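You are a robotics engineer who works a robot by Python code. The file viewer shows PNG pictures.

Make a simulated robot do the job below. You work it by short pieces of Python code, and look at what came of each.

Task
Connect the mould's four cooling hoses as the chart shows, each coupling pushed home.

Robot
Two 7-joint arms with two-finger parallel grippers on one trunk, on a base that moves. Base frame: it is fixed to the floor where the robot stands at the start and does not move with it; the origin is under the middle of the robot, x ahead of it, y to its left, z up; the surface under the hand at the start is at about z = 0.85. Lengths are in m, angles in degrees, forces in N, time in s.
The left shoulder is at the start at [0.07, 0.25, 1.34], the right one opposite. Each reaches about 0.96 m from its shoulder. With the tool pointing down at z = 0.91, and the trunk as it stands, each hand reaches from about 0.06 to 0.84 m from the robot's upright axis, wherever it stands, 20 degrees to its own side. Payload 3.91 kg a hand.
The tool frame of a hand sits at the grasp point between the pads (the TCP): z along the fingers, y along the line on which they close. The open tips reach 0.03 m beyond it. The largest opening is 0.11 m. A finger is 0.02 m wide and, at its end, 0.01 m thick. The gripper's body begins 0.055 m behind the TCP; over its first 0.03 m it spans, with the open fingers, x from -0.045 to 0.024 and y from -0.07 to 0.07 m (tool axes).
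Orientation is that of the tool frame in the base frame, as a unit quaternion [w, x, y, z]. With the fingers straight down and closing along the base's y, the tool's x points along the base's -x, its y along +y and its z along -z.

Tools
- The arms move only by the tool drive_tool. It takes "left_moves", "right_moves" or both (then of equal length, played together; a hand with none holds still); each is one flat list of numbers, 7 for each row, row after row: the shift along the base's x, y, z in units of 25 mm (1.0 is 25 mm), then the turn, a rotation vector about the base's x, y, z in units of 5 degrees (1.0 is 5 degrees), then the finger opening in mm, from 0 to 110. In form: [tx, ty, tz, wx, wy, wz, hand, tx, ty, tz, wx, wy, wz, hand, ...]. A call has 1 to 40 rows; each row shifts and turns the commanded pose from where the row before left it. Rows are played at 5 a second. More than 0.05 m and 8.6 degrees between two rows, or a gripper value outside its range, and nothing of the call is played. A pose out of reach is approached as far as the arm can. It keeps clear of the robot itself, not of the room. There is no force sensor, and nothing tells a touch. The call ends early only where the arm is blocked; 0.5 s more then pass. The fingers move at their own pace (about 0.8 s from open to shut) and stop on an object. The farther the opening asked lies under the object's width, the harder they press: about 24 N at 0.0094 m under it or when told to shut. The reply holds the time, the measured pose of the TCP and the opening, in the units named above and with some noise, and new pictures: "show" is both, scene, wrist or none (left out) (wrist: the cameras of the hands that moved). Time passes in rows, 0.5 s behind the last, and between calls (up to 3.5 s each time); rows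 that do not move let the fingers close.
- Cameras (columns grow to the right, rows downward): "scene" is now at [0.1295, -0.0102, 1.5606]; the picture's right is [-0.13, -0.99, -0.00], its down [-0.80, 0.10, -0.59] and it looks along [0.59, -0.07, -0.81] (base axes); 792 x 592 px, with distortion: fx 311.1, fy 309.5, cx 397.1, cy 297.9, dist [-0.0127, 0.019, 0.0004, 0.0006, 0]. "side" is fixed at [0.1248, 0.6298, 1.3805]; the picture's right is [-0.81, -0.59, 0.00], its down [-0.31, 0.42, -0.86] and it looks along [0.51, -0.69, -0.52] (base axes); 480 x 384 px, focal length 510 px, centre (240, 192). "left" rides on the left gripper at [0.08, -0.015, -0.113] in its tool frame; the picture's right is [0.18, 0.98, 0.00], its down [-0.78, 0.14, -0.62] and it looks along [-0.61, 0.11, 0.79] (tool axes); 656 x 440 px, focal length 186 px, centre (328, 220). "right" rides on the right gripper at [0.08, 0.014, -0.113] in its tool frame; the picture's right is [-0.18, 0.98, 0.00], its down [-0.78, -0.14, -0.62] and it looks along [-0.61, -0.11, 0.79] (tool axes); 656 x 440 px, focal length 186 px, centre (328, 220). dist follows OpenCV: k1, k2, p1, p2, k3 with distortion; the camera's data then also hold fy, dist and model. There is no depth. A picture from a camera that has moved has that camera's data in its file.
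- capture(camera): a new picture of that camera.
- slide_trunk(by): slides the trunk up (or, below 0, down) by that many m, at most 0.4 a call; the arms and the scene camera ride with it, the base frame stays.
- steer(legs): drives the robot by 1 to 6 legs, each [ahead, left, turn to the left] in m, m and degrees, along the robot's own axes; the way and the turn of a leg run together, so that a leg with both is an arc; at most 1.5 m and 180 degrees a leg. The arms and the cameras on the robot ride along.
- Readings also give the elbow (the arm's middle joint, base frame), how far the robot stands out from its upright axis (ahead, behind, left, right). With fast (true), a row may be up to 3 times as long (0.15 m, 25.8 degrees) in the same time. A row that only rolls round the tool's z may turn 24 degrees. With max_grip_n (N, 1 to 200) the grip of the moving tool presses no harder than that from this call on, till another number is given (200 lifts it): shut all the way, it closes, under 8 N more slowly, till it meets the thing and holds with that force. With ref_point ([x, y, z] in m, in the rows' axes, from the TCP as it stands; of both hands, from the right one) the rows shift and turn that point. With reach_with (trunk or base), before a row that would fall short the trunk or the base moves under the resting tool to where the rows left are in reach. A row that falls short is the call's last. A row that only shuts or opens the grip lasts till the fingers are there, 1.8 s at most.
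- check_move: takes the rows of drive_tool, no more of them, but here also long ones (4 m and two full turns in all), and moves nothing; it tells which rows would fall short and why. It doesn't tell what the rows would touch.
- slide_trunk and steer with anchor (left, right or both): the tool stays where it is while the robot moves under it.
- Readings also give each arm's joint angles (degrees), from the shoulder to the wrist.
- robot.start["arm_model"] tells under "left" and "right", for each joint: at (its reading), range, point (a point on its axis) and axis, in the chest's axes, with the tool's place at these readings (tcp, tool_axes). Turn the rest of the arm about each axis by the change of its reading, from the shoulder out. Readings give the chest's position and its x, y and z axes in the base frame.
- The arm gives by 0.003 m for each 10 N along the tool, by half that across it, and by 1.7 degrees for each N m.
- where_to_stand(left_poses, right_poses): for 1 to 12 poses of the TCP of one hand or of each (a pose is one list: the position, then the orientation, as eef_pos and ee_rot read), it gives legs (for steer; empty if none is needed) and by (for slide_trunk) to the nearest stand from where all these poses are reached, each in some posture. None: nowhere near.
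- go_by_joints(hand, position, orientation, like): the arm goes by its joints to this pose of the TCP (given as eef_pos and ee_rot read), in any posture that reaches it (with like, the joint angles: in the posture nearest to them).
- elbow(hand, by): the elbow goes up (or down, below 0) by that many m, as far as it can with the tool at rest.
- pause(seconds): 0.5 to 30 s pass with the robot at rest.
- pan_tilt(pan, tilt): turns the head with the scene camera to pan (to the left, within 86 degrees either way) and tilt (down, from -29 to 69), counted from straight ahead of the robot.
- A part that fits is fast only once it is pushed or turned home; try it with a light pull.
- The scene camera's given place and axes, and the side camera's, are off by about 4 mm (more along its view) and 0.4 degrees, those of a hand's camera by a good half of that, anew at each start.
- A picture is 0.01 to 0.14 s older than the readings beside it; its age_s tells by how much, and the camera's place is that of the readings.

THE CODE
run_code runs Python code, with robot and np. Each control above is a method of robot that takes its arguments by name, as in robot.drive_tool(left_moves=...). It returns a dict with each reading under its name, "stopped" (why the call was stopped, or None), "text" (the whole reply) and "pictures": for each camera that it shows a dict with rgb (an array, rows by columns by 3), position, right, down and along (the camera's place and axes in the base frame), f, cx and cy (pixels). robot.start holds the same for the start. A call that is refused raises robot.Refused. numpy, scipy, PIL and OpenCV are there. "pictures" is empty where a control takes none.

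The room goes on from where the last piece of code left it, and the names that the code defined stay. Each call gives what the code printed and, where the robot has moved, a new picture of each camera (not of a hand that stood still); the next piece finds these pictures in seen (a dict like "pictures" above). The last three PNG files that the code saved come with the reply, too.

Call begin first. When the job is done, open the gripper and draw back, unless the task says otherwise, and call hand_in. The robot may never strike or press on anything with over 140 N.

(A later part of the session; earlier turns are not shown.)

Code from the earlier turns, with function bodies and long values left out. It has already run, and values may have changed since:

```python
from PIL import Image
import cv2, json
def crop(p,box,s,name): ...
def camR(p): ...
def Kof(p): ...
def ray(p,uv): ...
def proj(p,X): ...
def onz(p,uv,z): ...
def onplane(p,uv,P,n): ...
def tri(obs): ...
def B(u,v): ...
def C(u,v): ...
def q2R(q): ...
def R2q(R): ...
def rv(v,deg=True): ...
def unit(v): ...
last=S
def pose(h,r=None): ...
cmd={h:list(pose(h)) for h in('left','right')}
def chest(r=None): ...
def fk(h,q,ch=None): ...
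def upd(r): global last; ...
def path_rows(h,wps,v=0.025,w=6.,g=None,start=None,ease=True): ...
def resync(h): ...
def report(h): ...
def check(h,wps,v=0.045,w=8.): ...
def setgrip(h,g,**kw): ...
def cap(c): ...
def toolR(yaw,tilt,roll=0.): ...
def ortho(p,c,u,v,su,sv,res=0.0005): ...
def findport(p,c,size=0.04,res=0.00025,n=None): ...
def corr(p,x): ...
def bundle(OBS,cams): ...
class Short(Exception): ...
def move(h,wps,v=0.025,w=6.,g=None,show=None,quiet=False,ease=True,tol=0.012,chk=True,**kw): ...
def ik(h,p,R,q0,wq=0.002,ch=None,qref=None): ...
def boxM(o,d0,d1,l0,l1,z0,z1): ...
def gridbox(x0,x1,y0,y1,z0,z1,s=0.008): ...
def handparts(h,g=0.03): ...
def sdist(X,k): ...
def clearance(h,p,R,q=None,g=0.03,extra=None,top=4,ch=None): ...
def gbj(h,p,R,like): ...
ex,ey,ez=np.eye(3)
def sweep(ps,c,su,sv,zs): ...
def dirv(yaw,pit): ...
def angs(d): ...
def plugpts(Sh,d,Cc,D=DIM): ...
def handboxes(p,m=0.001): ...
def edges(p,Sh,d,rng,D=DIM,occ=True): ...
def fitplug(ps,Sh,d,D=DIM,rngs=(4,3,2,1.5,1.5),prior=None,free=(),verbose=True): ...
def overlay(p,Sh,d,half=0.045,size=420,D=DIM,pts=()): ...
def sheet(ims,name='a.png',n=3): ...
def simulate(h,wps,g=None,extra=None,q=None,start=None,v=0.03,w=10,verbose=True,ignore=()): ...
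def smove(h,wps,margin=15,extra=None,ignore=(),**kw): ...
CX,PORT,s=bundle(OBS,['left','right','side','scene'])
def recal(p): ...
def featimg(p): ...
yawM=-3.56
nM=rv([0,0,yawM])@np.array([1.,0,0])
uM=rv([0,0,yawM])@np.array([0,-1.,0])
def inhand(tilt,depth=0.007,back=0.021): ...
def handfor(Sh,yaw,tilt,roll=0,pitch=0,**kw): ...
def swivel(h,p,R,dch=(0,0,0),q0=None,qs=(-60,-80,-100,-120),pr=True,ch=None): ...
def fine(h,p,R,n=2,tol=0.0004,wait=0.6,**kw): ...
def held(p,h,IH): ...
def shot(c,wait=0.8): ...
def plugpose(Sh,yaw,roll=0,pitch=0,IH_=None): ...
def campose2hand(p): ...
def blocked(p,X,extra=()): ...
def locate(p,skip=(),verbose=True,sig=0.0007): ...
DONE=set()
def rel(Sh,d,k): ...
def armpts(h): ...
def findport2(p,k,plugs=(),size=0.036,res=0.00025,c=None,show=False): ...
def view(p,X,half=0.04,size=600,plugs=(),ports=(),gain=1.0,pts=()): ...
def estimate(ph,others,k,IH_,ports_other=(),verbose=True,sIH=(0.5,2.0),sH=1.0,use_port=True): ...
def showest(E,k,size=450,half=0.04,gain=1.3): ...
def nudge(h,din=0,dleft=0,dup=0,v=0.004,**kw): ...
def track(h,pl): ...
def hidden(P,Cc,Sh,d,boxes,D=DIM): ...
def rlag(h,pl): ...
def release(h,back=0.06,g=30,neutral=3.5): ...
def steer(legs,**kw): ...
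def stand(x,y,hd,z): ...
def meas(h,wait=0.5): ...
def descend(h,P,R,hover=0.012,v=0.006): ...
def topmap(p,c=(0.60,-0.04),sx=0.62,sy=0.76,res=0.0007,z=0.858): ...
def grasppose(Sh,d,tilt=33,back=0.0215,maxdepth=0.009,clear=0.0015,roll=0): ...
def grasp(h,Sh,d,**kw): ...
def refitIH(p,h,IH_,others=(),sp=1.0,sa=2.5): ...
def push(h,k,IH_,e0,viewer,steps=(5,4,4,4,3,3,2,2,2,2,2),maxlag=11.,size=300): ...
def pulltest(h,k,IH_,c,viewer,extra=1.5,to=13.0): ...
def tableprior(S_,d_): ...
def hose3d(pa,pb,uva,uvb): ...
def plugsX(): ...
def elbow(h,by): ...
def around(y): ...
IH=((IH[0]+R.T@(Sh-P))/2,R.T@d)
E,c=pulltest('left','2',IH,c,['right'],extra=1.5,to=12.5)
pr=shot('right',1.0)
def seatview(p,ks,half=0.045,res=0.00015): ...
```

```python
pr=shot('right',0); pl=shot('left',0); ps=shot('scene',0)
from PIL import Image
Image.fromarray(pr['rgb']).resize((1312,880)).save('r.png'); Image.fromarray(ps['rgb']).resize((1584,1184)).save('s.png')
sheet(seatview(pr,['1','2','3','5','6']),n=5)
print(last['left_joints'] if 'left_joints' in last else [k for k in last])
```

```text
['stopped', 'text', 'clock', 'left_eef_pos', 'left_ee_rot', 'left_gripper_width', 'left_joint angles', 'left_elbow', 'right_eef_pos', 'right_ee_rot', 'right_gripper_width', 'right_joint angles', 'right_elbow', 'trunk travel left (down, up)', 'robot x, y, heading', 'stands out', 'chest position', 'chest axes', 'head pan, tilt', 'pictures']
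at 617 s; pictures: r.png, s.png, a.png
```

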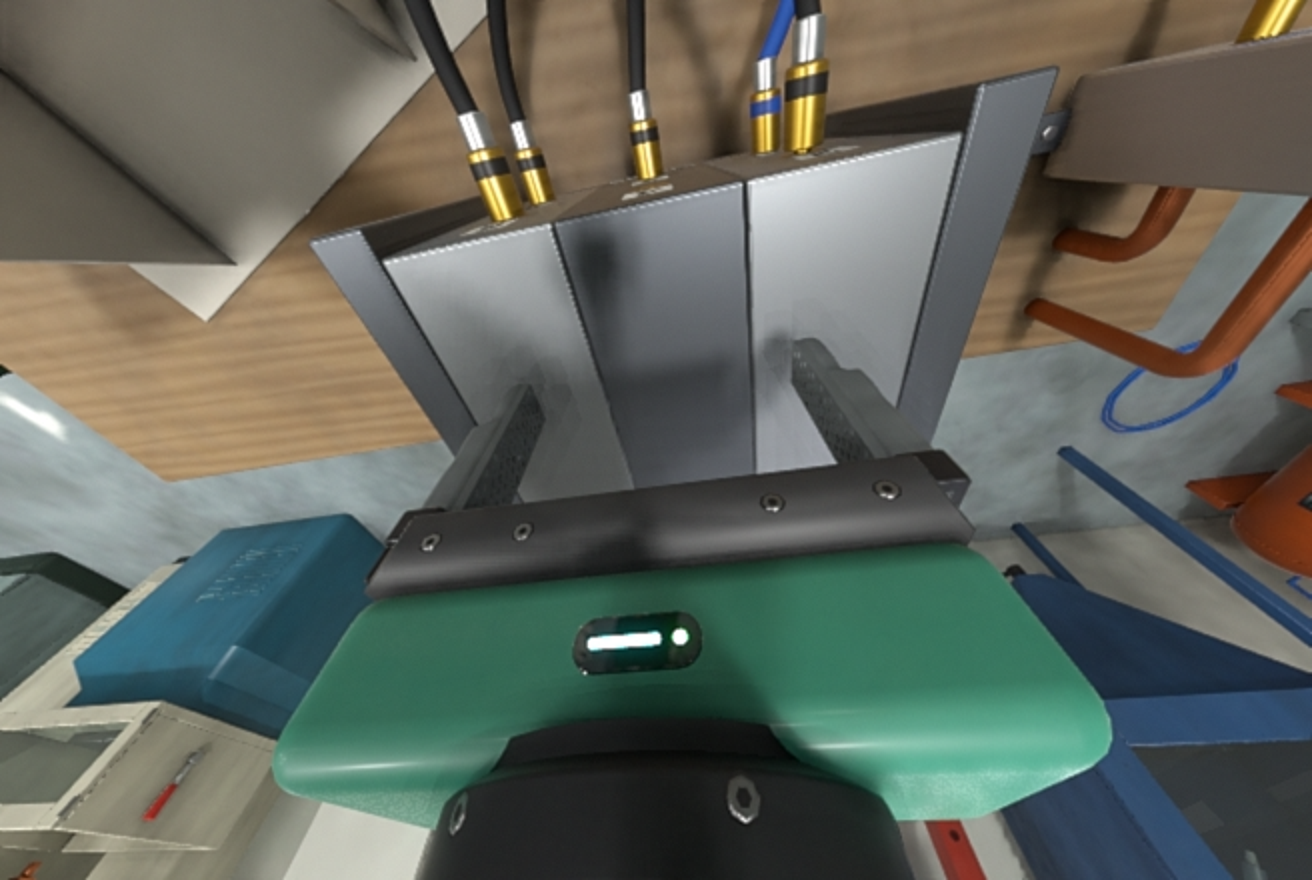

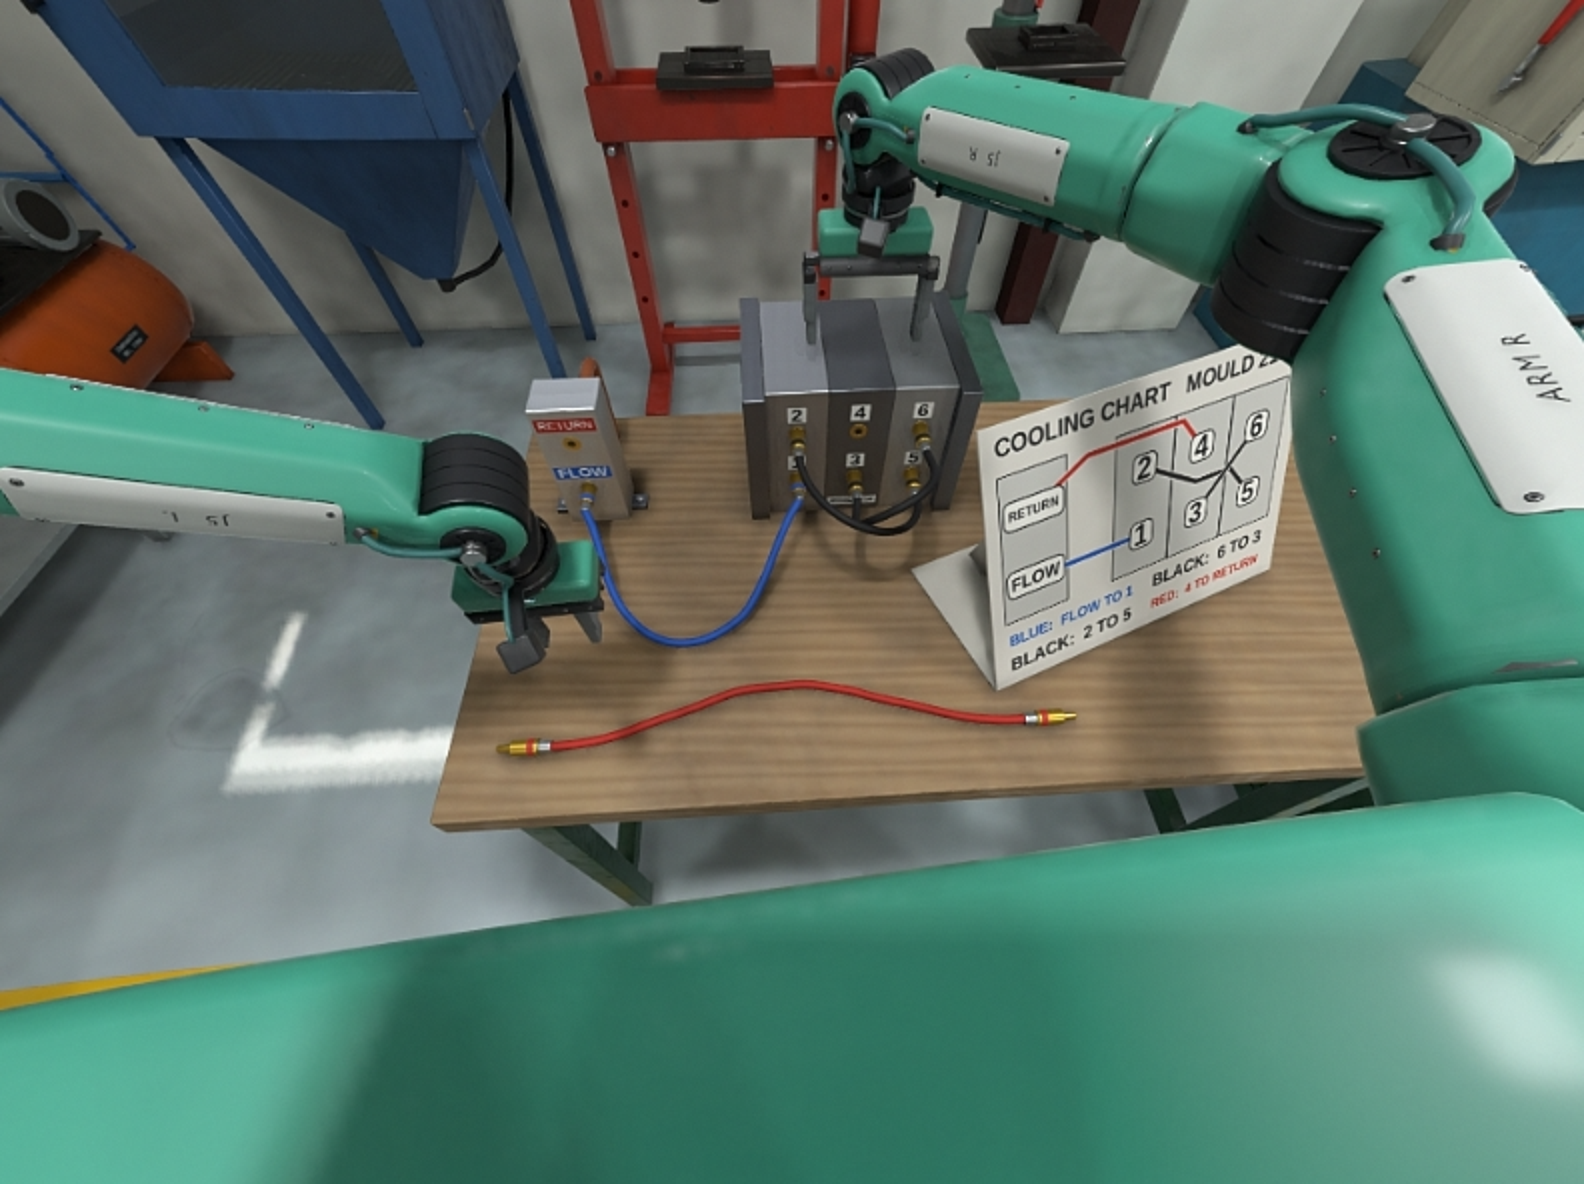

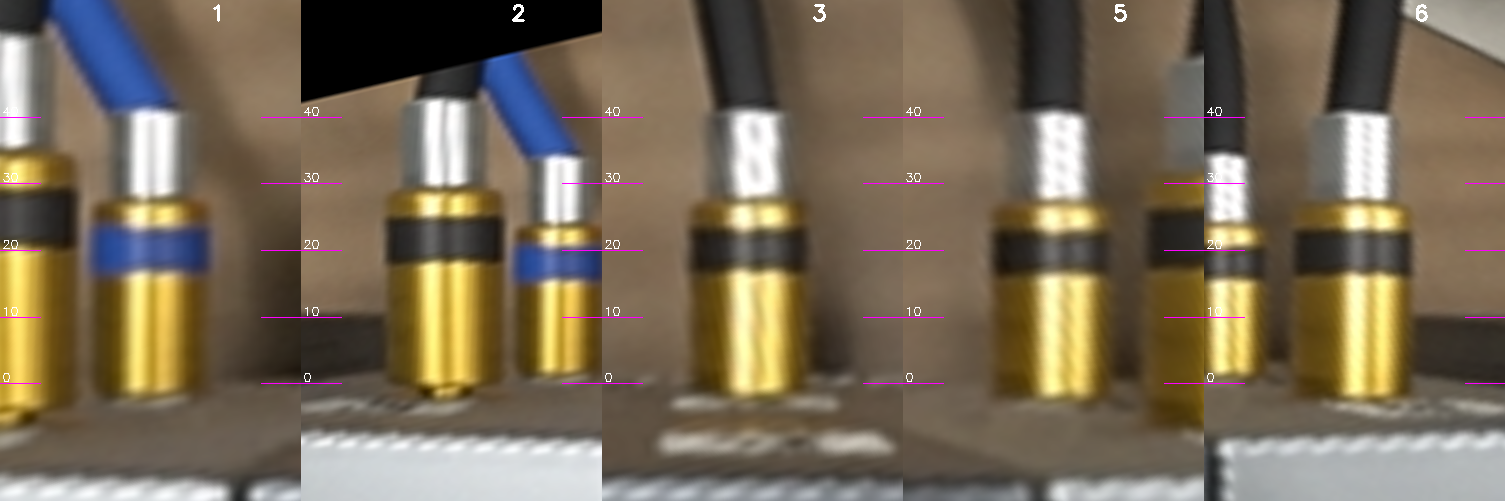

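```python
smove('right',[((0.775,-0.175,1.125),None),((0.735,-0.25,1.125),toolR(-10,0)),((0.735,-0.25,1.115),None)])
Sh2=PORT['2']-0.002*nM
P,R=handfor(Sh2,yawM,32,20,depth=0.010,back=0.024)
print(P,R[:,2])
DONE.discard('2')
X=plugsX()
wps=[((0.50,0.12,1.08),None),(P-0.07*R[:,2],R),(P-0.035*R[:,2],R),(P,R)]
print(simulate('left',wps,extra=X))
print(armpts('right') if False else '')
```

```text
right pos [ 0.7326 -0.2494  1.113 ] err mm [-2.4  0.6 -2. ] deg [-0.13 -0.22  0.13] grip 0.1099 q [97.7, 32.2, -101.2, 69.2, -81.7, 85.5, -133.8]
   planned clearance 32.0 now [(30.0, 'fing', 'plateR'), (34.9, 'fing', 'mould')]
[ 0.6789 -0.0805  1.0103] [ 0.5109 -0.3224 -0.7969]
  sim [0.5  0.12 1.08] q [ 111.   34. -118.  118.  -86.   67. -100.] ikerr 0.0 [(131.0, ('fing', 'table')), (174.1, ('bump', 'plateL')), (180.2, ('wrist', 'plateL'))]
  sim [ 0.643 -0.058  1.066] q [ 100.   16. -113.   97. -119.   47.  -80.] ikerr 0.0 [(37.4, ('fing', 'plateL')), (46.4, ('fing', 'mould')), (65.7, ('bump', 'plateL'))]
  sim [ 0.661 -0.069  1.038] q [  97.   13. -114.   92. -120.   45.  -81.] ikerr 0.0 [(18.8, ('fing', 'plateL')), (27.8, ('fing', 'mould')), (41.2, ('bump', 'plateL'))]
  sim [ 0.679 -0.081  1.01 ] q [  94.   11. -114.   86. -120.   43.  -83.] ikerr 0.0 [(7.7, ('fing', 'plateL')), (9.3, ('fing', 'mould')), (16.7, ('bump', 'plateL'))]
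(7.7, array([  93.7955,   10.631 , -114.3427,   86.2754, -120.141 ,   42.9355,  -82.8241]))
at 619 s; pictures: scene, right, side
```

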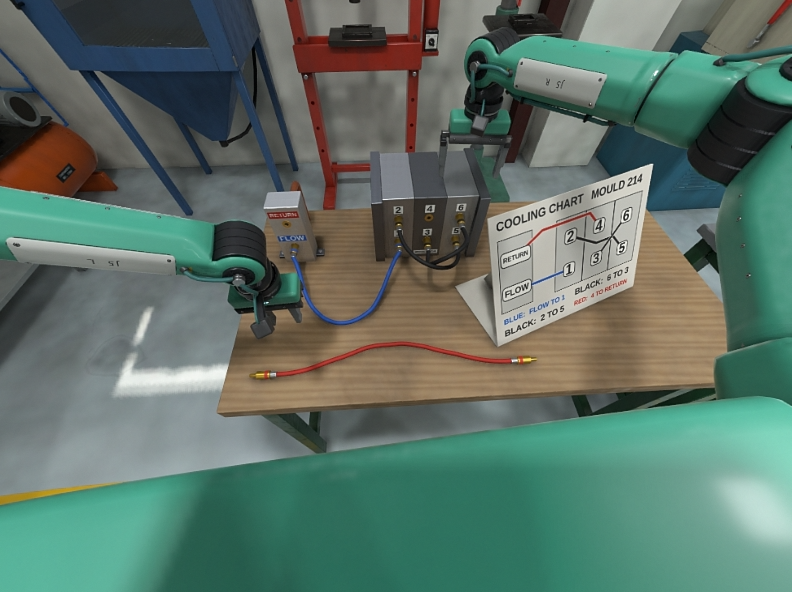

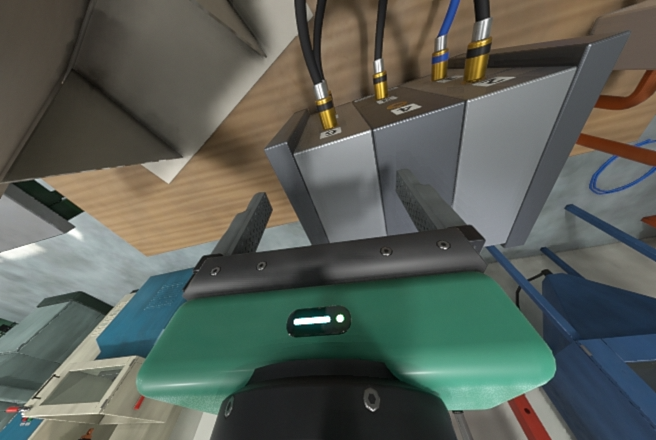

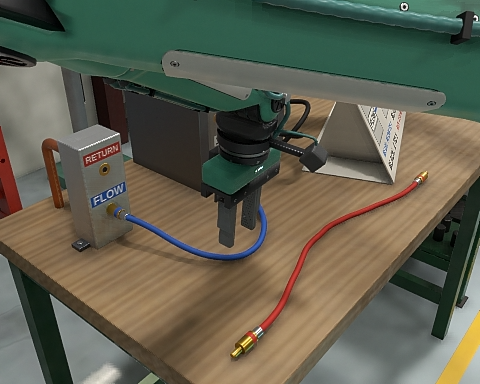

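```python
setgrip('left',30)
X=plugsX()
try:
    X.update(armpts('right'))
except Exception as e: print(e)
smove('left',[((0.50,0.12,1.08),None),(P-0.07*R[:,2],R),(P-0.03*R[:,2],R)],extra=X,margin=10)
pl=shot('left',0.6); pr=shot('right',0)
print(track('left',pl),rlag('left',pl))
Sh,d=fitplug([pl,pr],Sh2,nM)
print(rel(Sh,d,'2'))
Ph,Rh=pl['left_pose']; print('plug in tool',Rh.T@(Sh-Ph),Rh.T@d)
sheet([view(pl,Sh2-0.02*nM,0.05,600,[(Sh,d)]),view(pr,Sh2-0.02*nM,0.05,600,[(Sh,d)])],n=2)
```

```text
left grip 0.0304
left pos [ 0.6619 -0.0733  1.036 ] err mm [-1.7 -2.5  1.8] deg [-0.04  0.08  0.28] grip 0.0304 q [98.0, 13.2, -113.6, 92.7, -119.1, 45.6, -80.5]
   planned clearance 16.2 now [(17.8, 'fing', 'plateL'), (26.6, 'fing', 'mould')]
[-2.0169 -2.2938  1.6516] [-0.02  0.03  0.25]
Sh [ 0.7116 -0.0914  0.9913] yaw,pitch [-6.7  1.8] n [33, 41] rms 0.42 sd [0.16 0.22 0.31 0.86 0.89] {}
(array([17.3574, -2.7382,  1.0249]), array([-3.187 ,  1.7696]))
plug in tool [-0.0184  0.0007  0.0671] [-0.8508 -0.0671  0.5211]
at 624 s; pictures: scene, left, side, a.png
```

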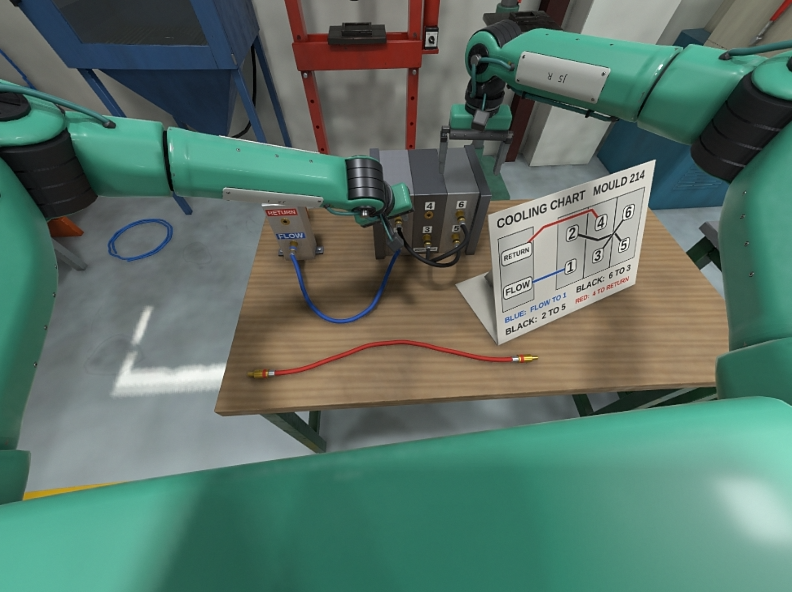

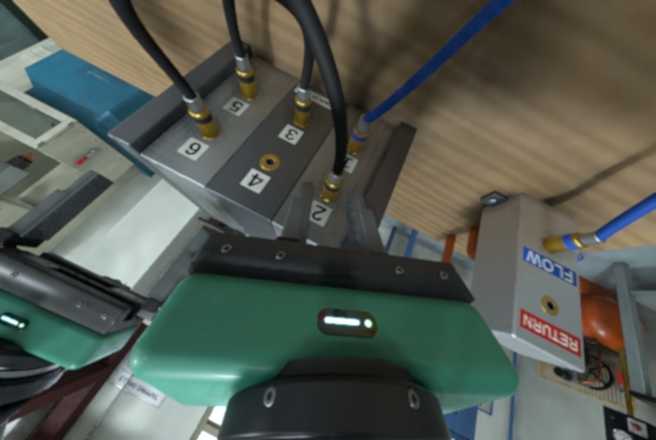

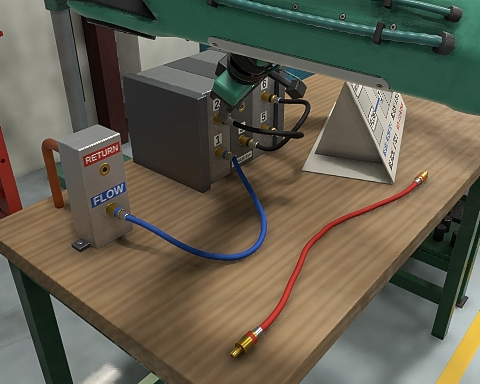

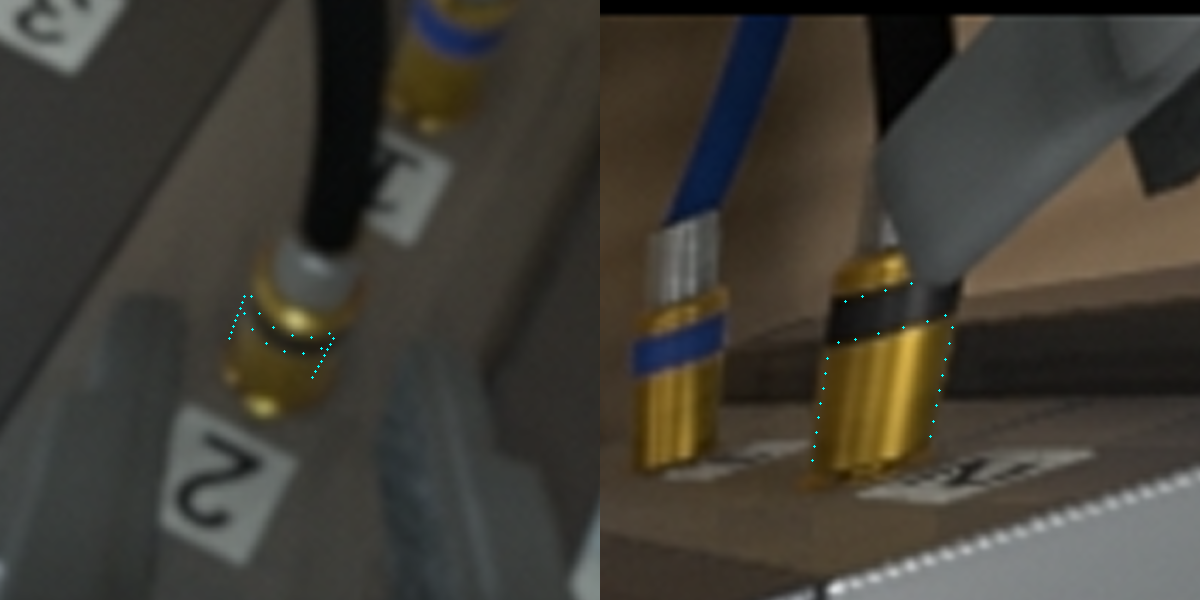

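```python
move('left',(P+0.001*nM-0.0015*uM-0.001*ez,R),v=0.006)
pl=shot('left',0.6); pr=shot('right',0)
print(track('left',pl),rlag('left',pl))
Ph,Rh=pl['left_pose']; IH=(Rh.T@(Sh2-Ph),Rh.T@nM); print(IH, inhand(32,0.010,0.024))
E=estimate(pl,[pr],'2',IH,['4'],sIH=(1.5,1.0),use_port=False); print(E['IH'])
sheet([view(q,Sh2-0.02*nM,0.05,700,[(E['Sh'],E['d'])],gain=1.6) for q in E['qs']],n=2)
```

```text
left pos [ 0.6809 -0.0817  1.0112] err mm [ 0.9 -2.6  1.9] deg [0.06 0.19 0.29] grip 0.0304 q [95.2, 11.2, -114.2, 87.6, -119.4, 43.5, -82.4]
[-0.5071 -0.0584  1.6938] [0.   0.06 0.2 ]
(array([-0.0146, -0.0012,  0.0349]), array([-0.8479, -0.0036,  0.5301])) (array([-0.0157,  0.    ,  0.0342]), array([-0.848 ,  0.    ,  0.5299]))
  est tip in,left,up [16.41 -0.6   0.79] yaw,pitch [-0.3  0.5] | plug shift [1.  0.6 0.7 0.3 0.5] cam shifts [-0.1 -1.1 -0.2 -0.4  1.5  0.1] ports [(0, '4', (-1.1, -0.1)), (0, 'RET', (-0.9, -0.3)), (1, '4', (2.4, -2.7))]
(array([-0.0159, -0.001 ,  0.0347]), array([-0.8511, -0.0108,  0.5249]))
at 627 s; pictures: scene, left, side, a.png
```

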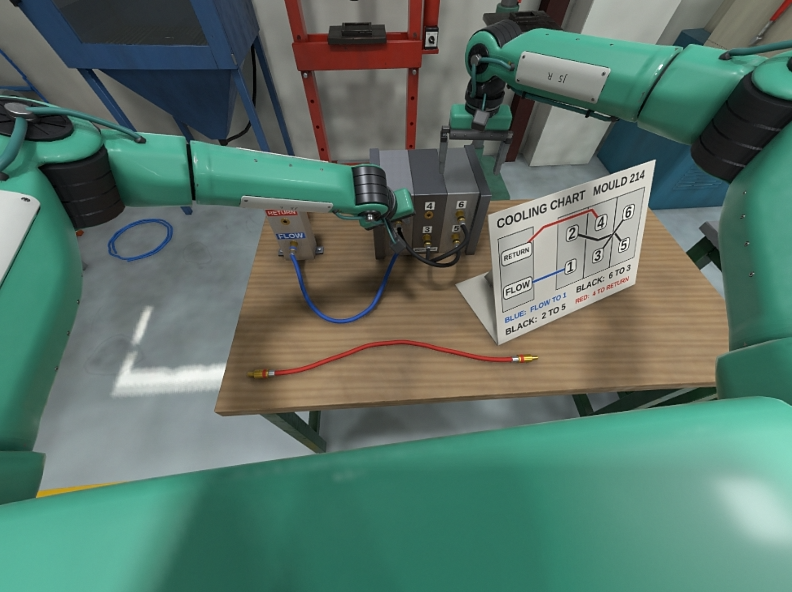

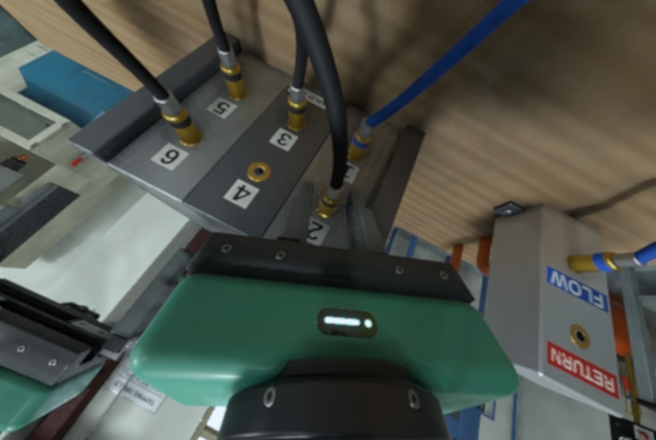

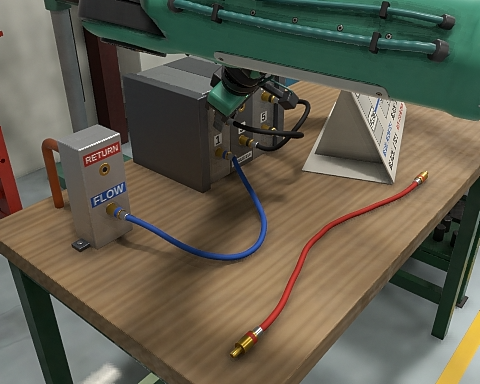

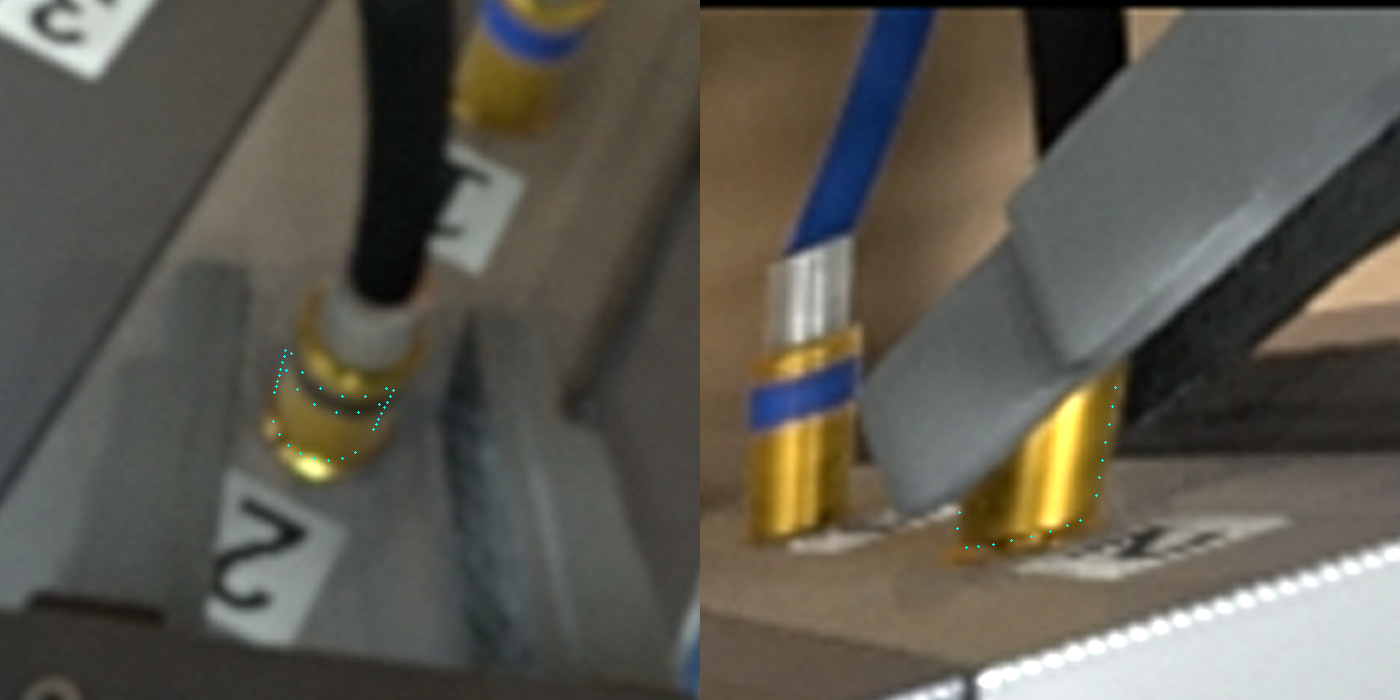

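```python
move('left',(cmd['left'][0]-0.001*R[:,1]-0.001*ez,None),v=0.004,quiet=True,ease=False)
setgrip('left',0)
pl=shot('left',0.6); pr=shot('right',0)
print(track('left',pl),rlag('left',pl))
ims=[view(pr,PORT['2']-0.008*nM,0.025,450,gain=1.4)]
for st in (3,2,2,2):
    nudge('left',st,v=0.002); pl=shot('left',0.5); pr=shot('right',0)
    print(st,track('left',pl).round(1),rlag('left',pl),last['left_gripper_width'])
    ims.append(view(pr,PORT['2']-0.008*nM,0.025,450,gain=1.4))
sheet(ims,n=3)
```

```text
left grip 0.0167
[ 0.1534 -0.3263  1.5856] [0.07 0.08 0.24]
3 [-2.9 -0.6  0.8] [0.16 0.47 0.3 ] 0.0167
2 [-5.6  0.3  0.1] [0.19 0.69 0.3 ] 0.0167
2 [-7.4 -1.1  1.8] [0.33 0.87 0.22] 0.0167
2 [-7.3  0.4  0.7] [0.37 1.04 0.29] 0.0165
at 633 s; pictures: scene, left, side, a.png
```

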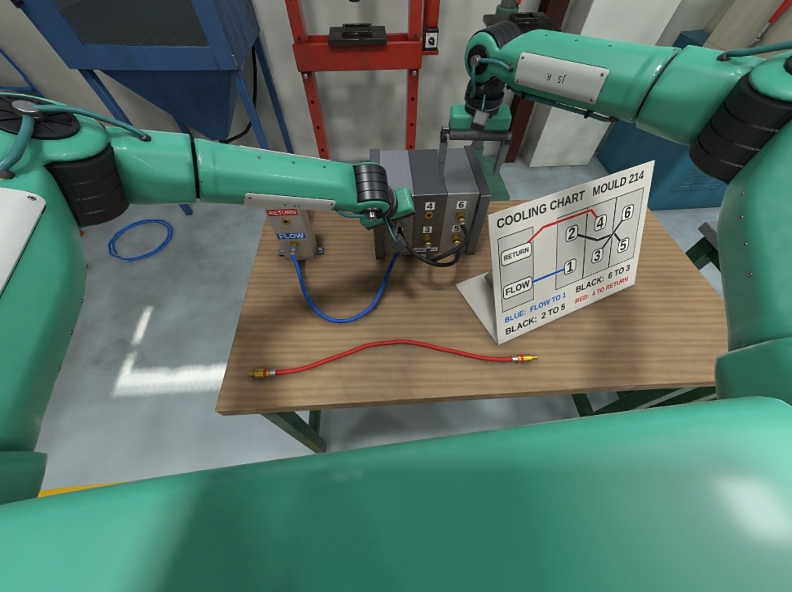

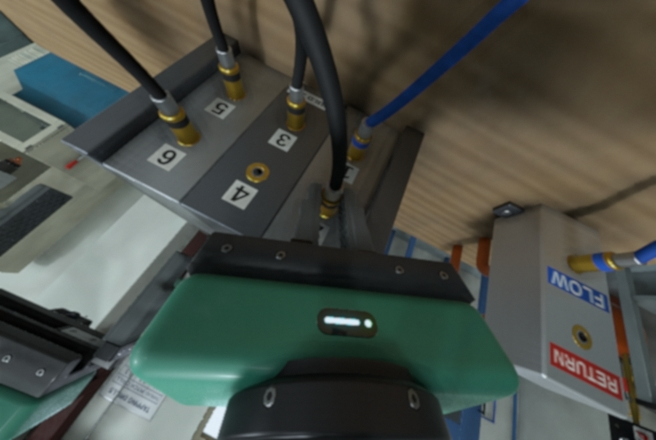

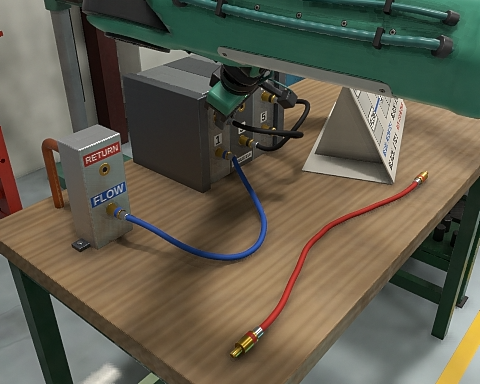

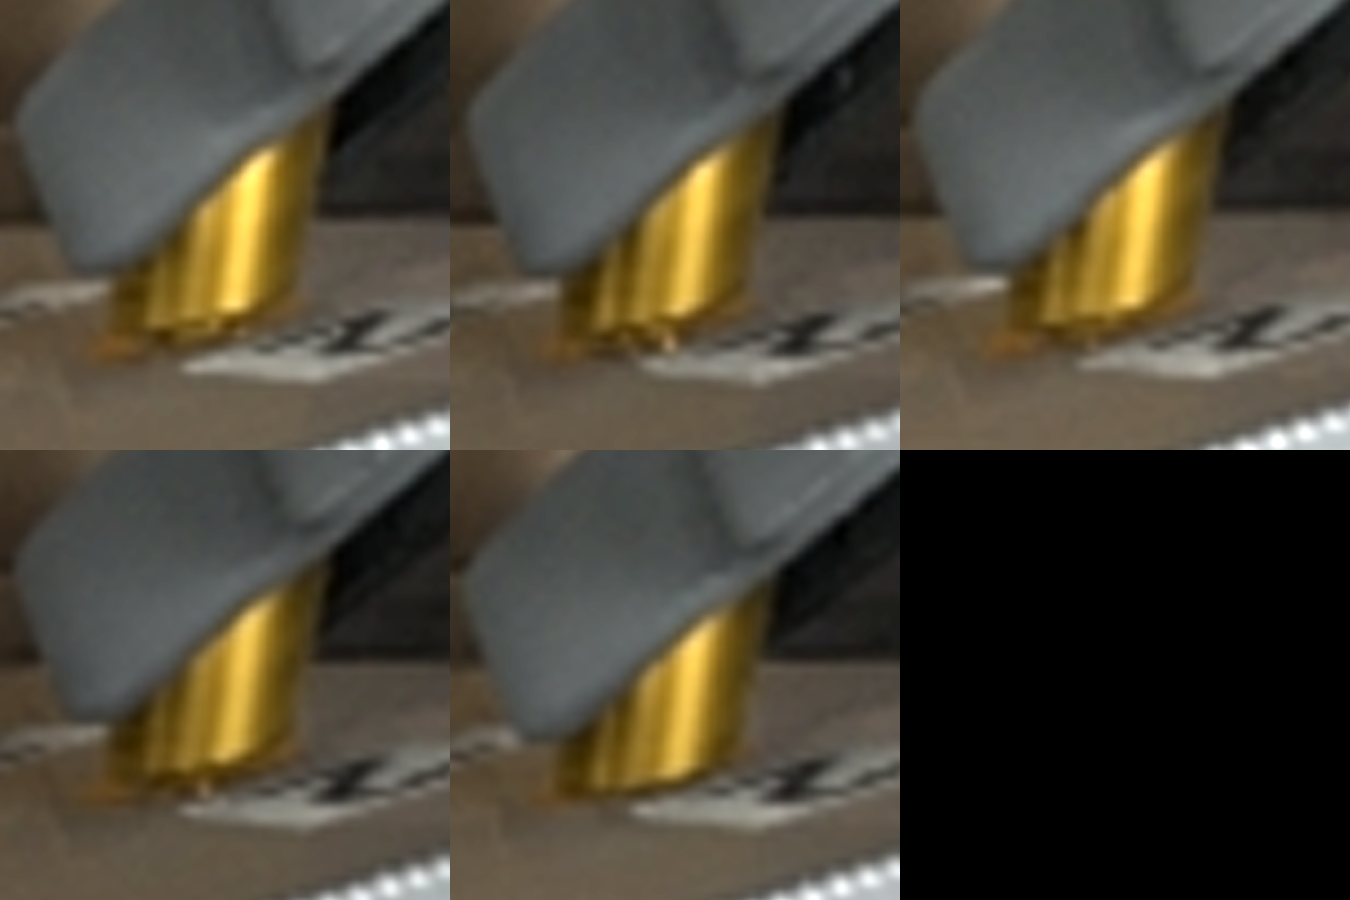

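```python
ims=[ims[0],ims[-1]]
for st in (1.5,-8.5,-4.5):
    nudge('left',st,v=0.002); pl=shot('left',0.5); pr=shot('right',0)
    print(st,track('left',pl).round(1),rlag('left',pl),last['left_gripper_width'])
    ims.append(view(pr,PORT['2']-0.008*nM,0.025,450,gain=1.4))
sheet(ims,n=3)
```

```text
1.5 [-8.7  0.4  0.7] [0.38 1.12 0.25] 0.0167
-8.5 [-0.8  0.5 -0.7] [0.23 0.43 0.47] 0.0167
-4.5 [ 3.2 -0.8  0.4] [ 0.11 -0.    0.54] 0.0167
at 637 s; pictures: scene, side, a.png
```

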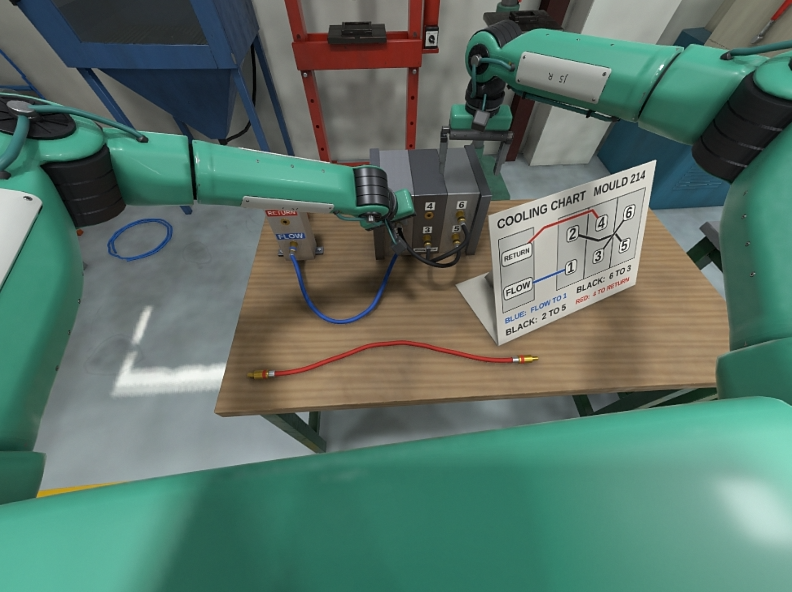

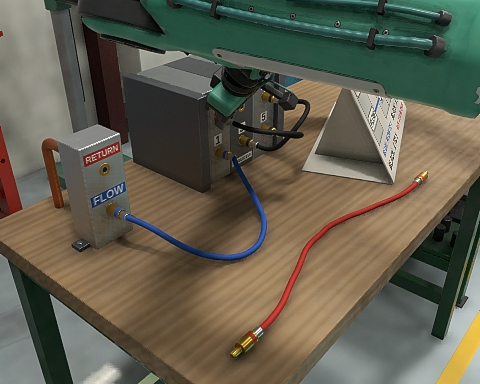

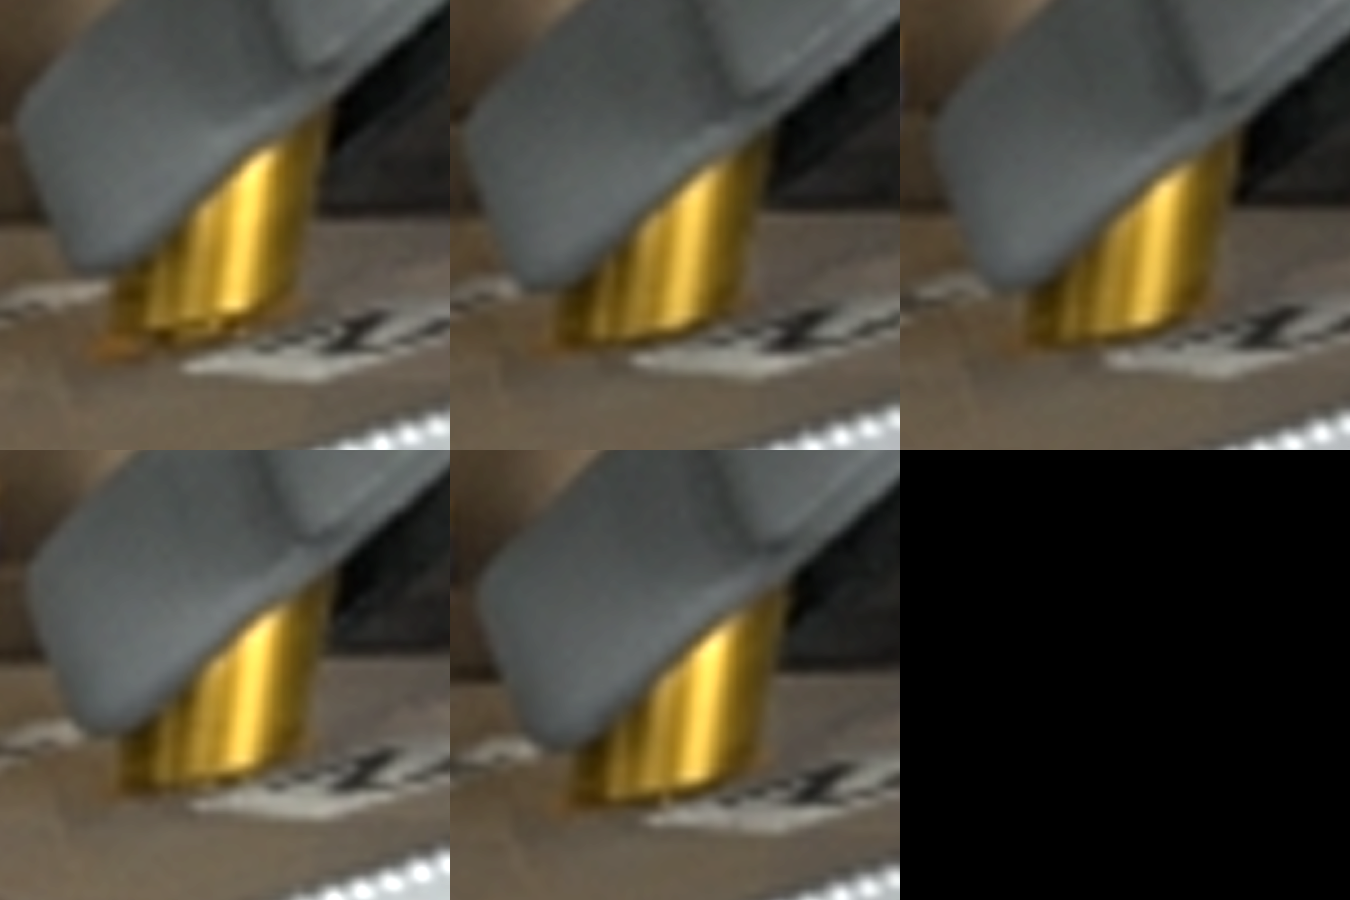

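```python
nudge('left',4.5,v=0.002)
P,R=release('left',neutral=0)
DONE.add('2')
smove('left',[(P-0.07*R[:,2],None),((0.52,0.12,1.09),toolR(0,15))],margin=8)
smove('right',[((0.735,-0.25,1.125),None),((0.775,-0.175,1.125),toolR(-4,0)),((0.775,-0.175,1.105),None)])
pr=shot('right',0.8)
sheet(seatview(pr,['1','2','3','5','6']),n=5)
```

```text
left grip 0.0299
left pos [0.5207 0.1196 1.0906] err mm [ 0.7 -0.4  0.6] deg [-0.03  0.05  0.23] grip 0.0299 q [114.9, 33.8, -119.3, 120.6, -95.4, 65.3, -94.1]
   planned clearance 19.0 now [(164.3, 'bump', 'plateL'), (173.2, 'bump', 'manifold')]
right pos [ 0.7718 -0.1758  1.1031] err mm [-3.2 -0.8 -1.9] deg [ 0.11 -0.23  0.1 ] grip 0.1099 q [95.7, 19.8, -99.5, 55.5, -81.4, 86.4, -140.8]
   planned clearance 27.0 now [(24.9, 'fing', 'mould'), (41.7, 'fing', 'plateR')]
at 646 s; pictures: scene, right, left, side, a.png
```

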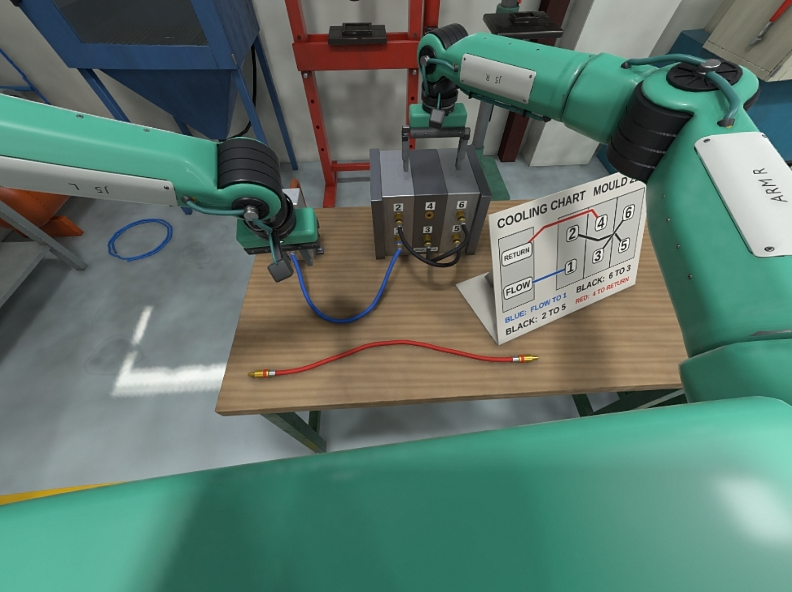

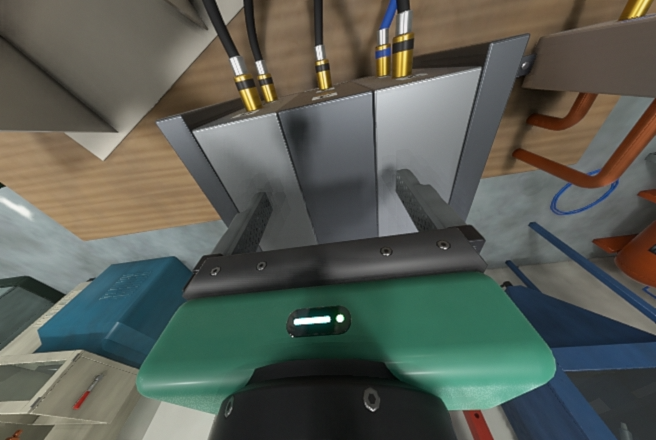

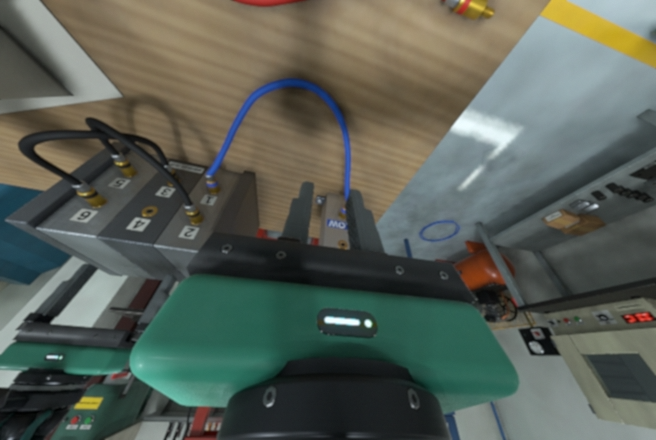

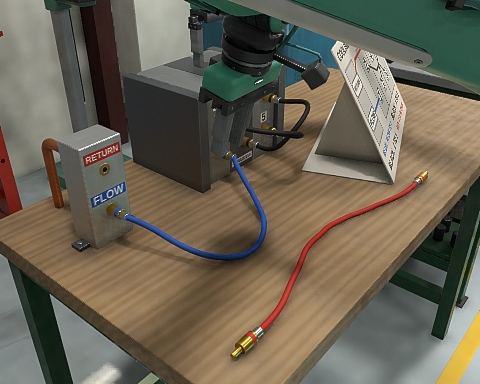

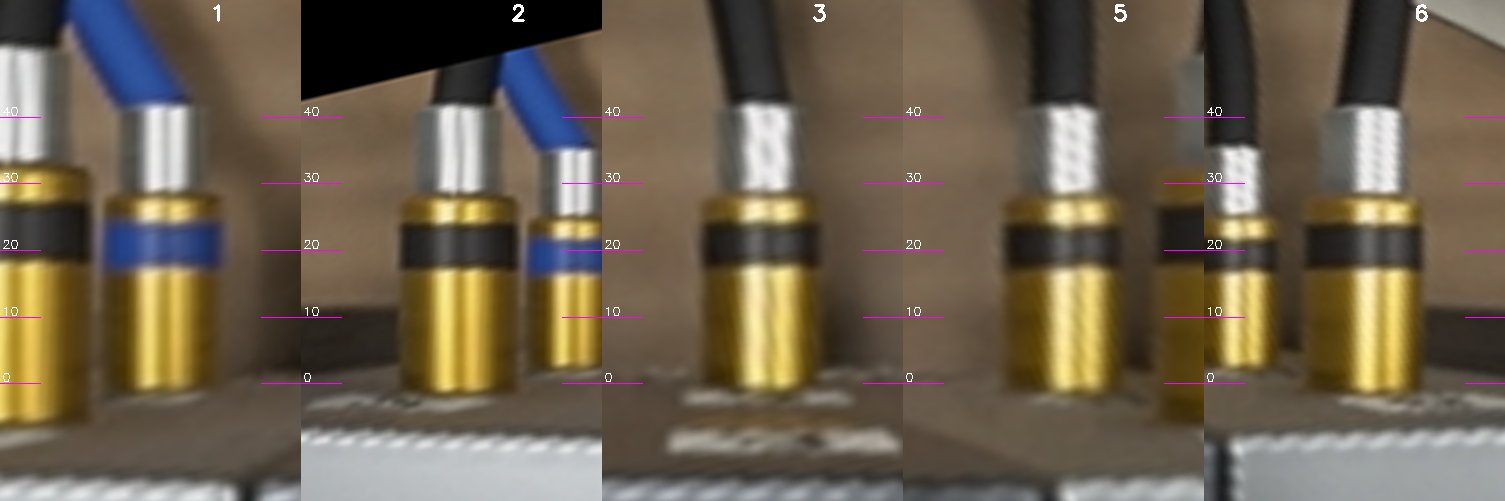

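```python
smove('right',[((0.775,-0.175,1.135),None),((0.74,0.01,1.135),toolR(0,0)),((0.74,0.01,1.115),None)])
Sh=np.array([0.406,0.252,0.8595]); d=dirv(88,0)
(P,R),depth=grasppose(Sh,d,tilt=33)
wps=[((0.45,0.17,1.03),toolR(40,20)),(P+[0,0,0.05],R)]
print(simulate('left',wps+[(P,R)],extra=plugsX()))
check('left',wps)
```

```text
right pos [0.7355 0.0091 1.1122] err mm [-4.5 -0.9 -2.8] deg [ 0.11  0.   -0.11] grip 0.1099 q [95.1, 2.5, -97.6, 50.9, -81.5, 87.3, -131.8]
   planned clearance 32.0 now [(29.1, 'fing', 'plateL'), (34.1, 'fing', 'mould')]
  sim [0.45 0.17 1.03] q [ 109.   34. -125.  130. -109.   76.  -42.] ikerr 0.0 [(147.7, ('fing', 'table')), (177.3, ('bump', 'plateL')), (186.1, ('bump', 'manifold'))]
  sim [0.405 0.223 0.933] q [  95.   28. -130.  123. -106.   89.    5.] ikerr 0.0 [(51.5, ('fing', 'table')), (115.2, ('body', 'table')), (118.0, ('cam', 'table'))]
  sim [0.405 0.223 0.883] q [  89.   26. -133.  118. -110.   86.    6.] ikerr 0.0 [(1.5, ('fing', 'table')), (65.2, ('body', 'table')), (68.0, ('cam', 'table'))]
(1.5, array([  89.2973,   26.3491, -132.6501,  117.9618, -110.0373,   86.2056,    6.2537]))
13 rows: every row is in reach
at 649 s; pictures: scene, right, side
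```

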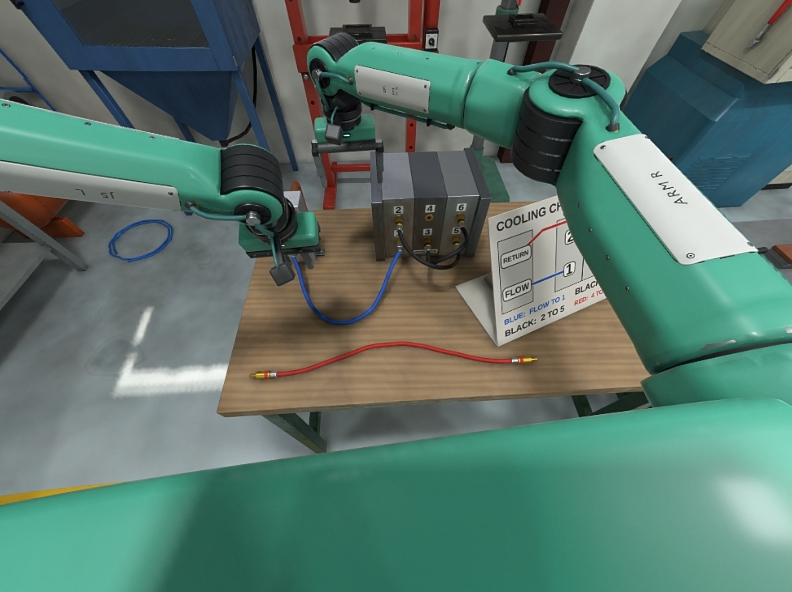

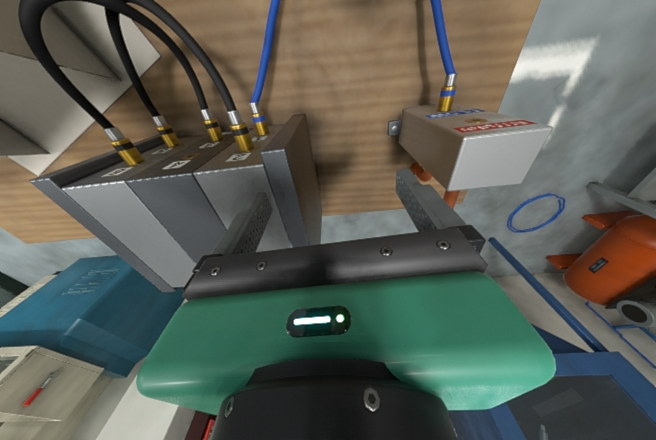

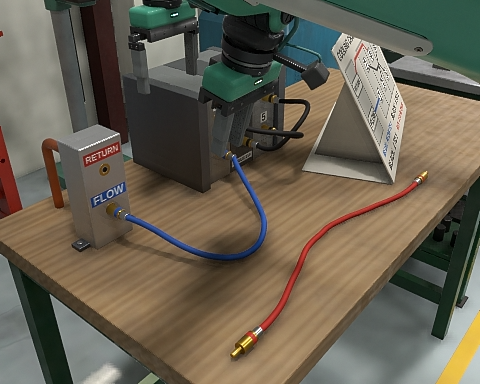

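```python
smove('left',[((0.45,0.17,1.03),toolR(40,20)),((0.405,0.30,0.95),toolR(88,0))],g=36)
p1=shot('left',0.7)
smove('left',[(P+[0,0,0.04],R)],margin=10)
p2=shot('left',0.7)
Sh,d=fitplug([p1,p2],Sh,d,rngs=(6,4,3,2,1.5,1.5),prior=tableprior)
for p in (p1,p2): fitplug([p],Sh,d,rngs=(3,2,1.5,1.5),prior=tableprior)
sheet([view(p,Sh-0.012*d,0.045,600,[(Sh,d)],gain=1.2) for p in (p1,p2)],n=2)
```

```text
left pos [0.4061 0.298  0.9515] err mm [ 1.1 -2.   1.5] deg [-0.08 -0.08  0.54] grip 0.0358 q [94.3, 65.3, -121.8, 129.4, -107.4, 67.6, -24.7]
   planned clearance 69.3 now [(70.7, 'fing', 'table'), (155.7, 'body', 'table')]
left pos [0.4056 0.2209 0.9257] err mm [ 0.6 -1.7  2.9] deg [ 0.1  -0.19  0.08] grip 0.0358 q [89.4, 31.5, -124.1, 123.2, -108.6, 95.1, 4.7]
   planned clearance 41.5 now [(44.3, 'fing', 'table'), (107.7, 'body', 'table')]
Sh [0.4034 0.2553 0.8601] yaw,pitch [86.8 -2.9] n [49, 35] rms 0.38 sd [0.14 0.2  0.32 0.61 0.83] {}
Sh [0.4031 0.2561 0.8551] yaw,pitch [87.1 -2.1] n [48] rms 0.33 sd [0.25 0.74 2.95 0.74 2.86] {}
Sh [0.403  0.2584 0.8586] yaw,pitch [85.9 -1.5] n [36] rms 0.29 sd [0.27 2.96 1.9  0.8  0.9 ] {}
at 657 s; pictures: scene, left, side, a.png
```

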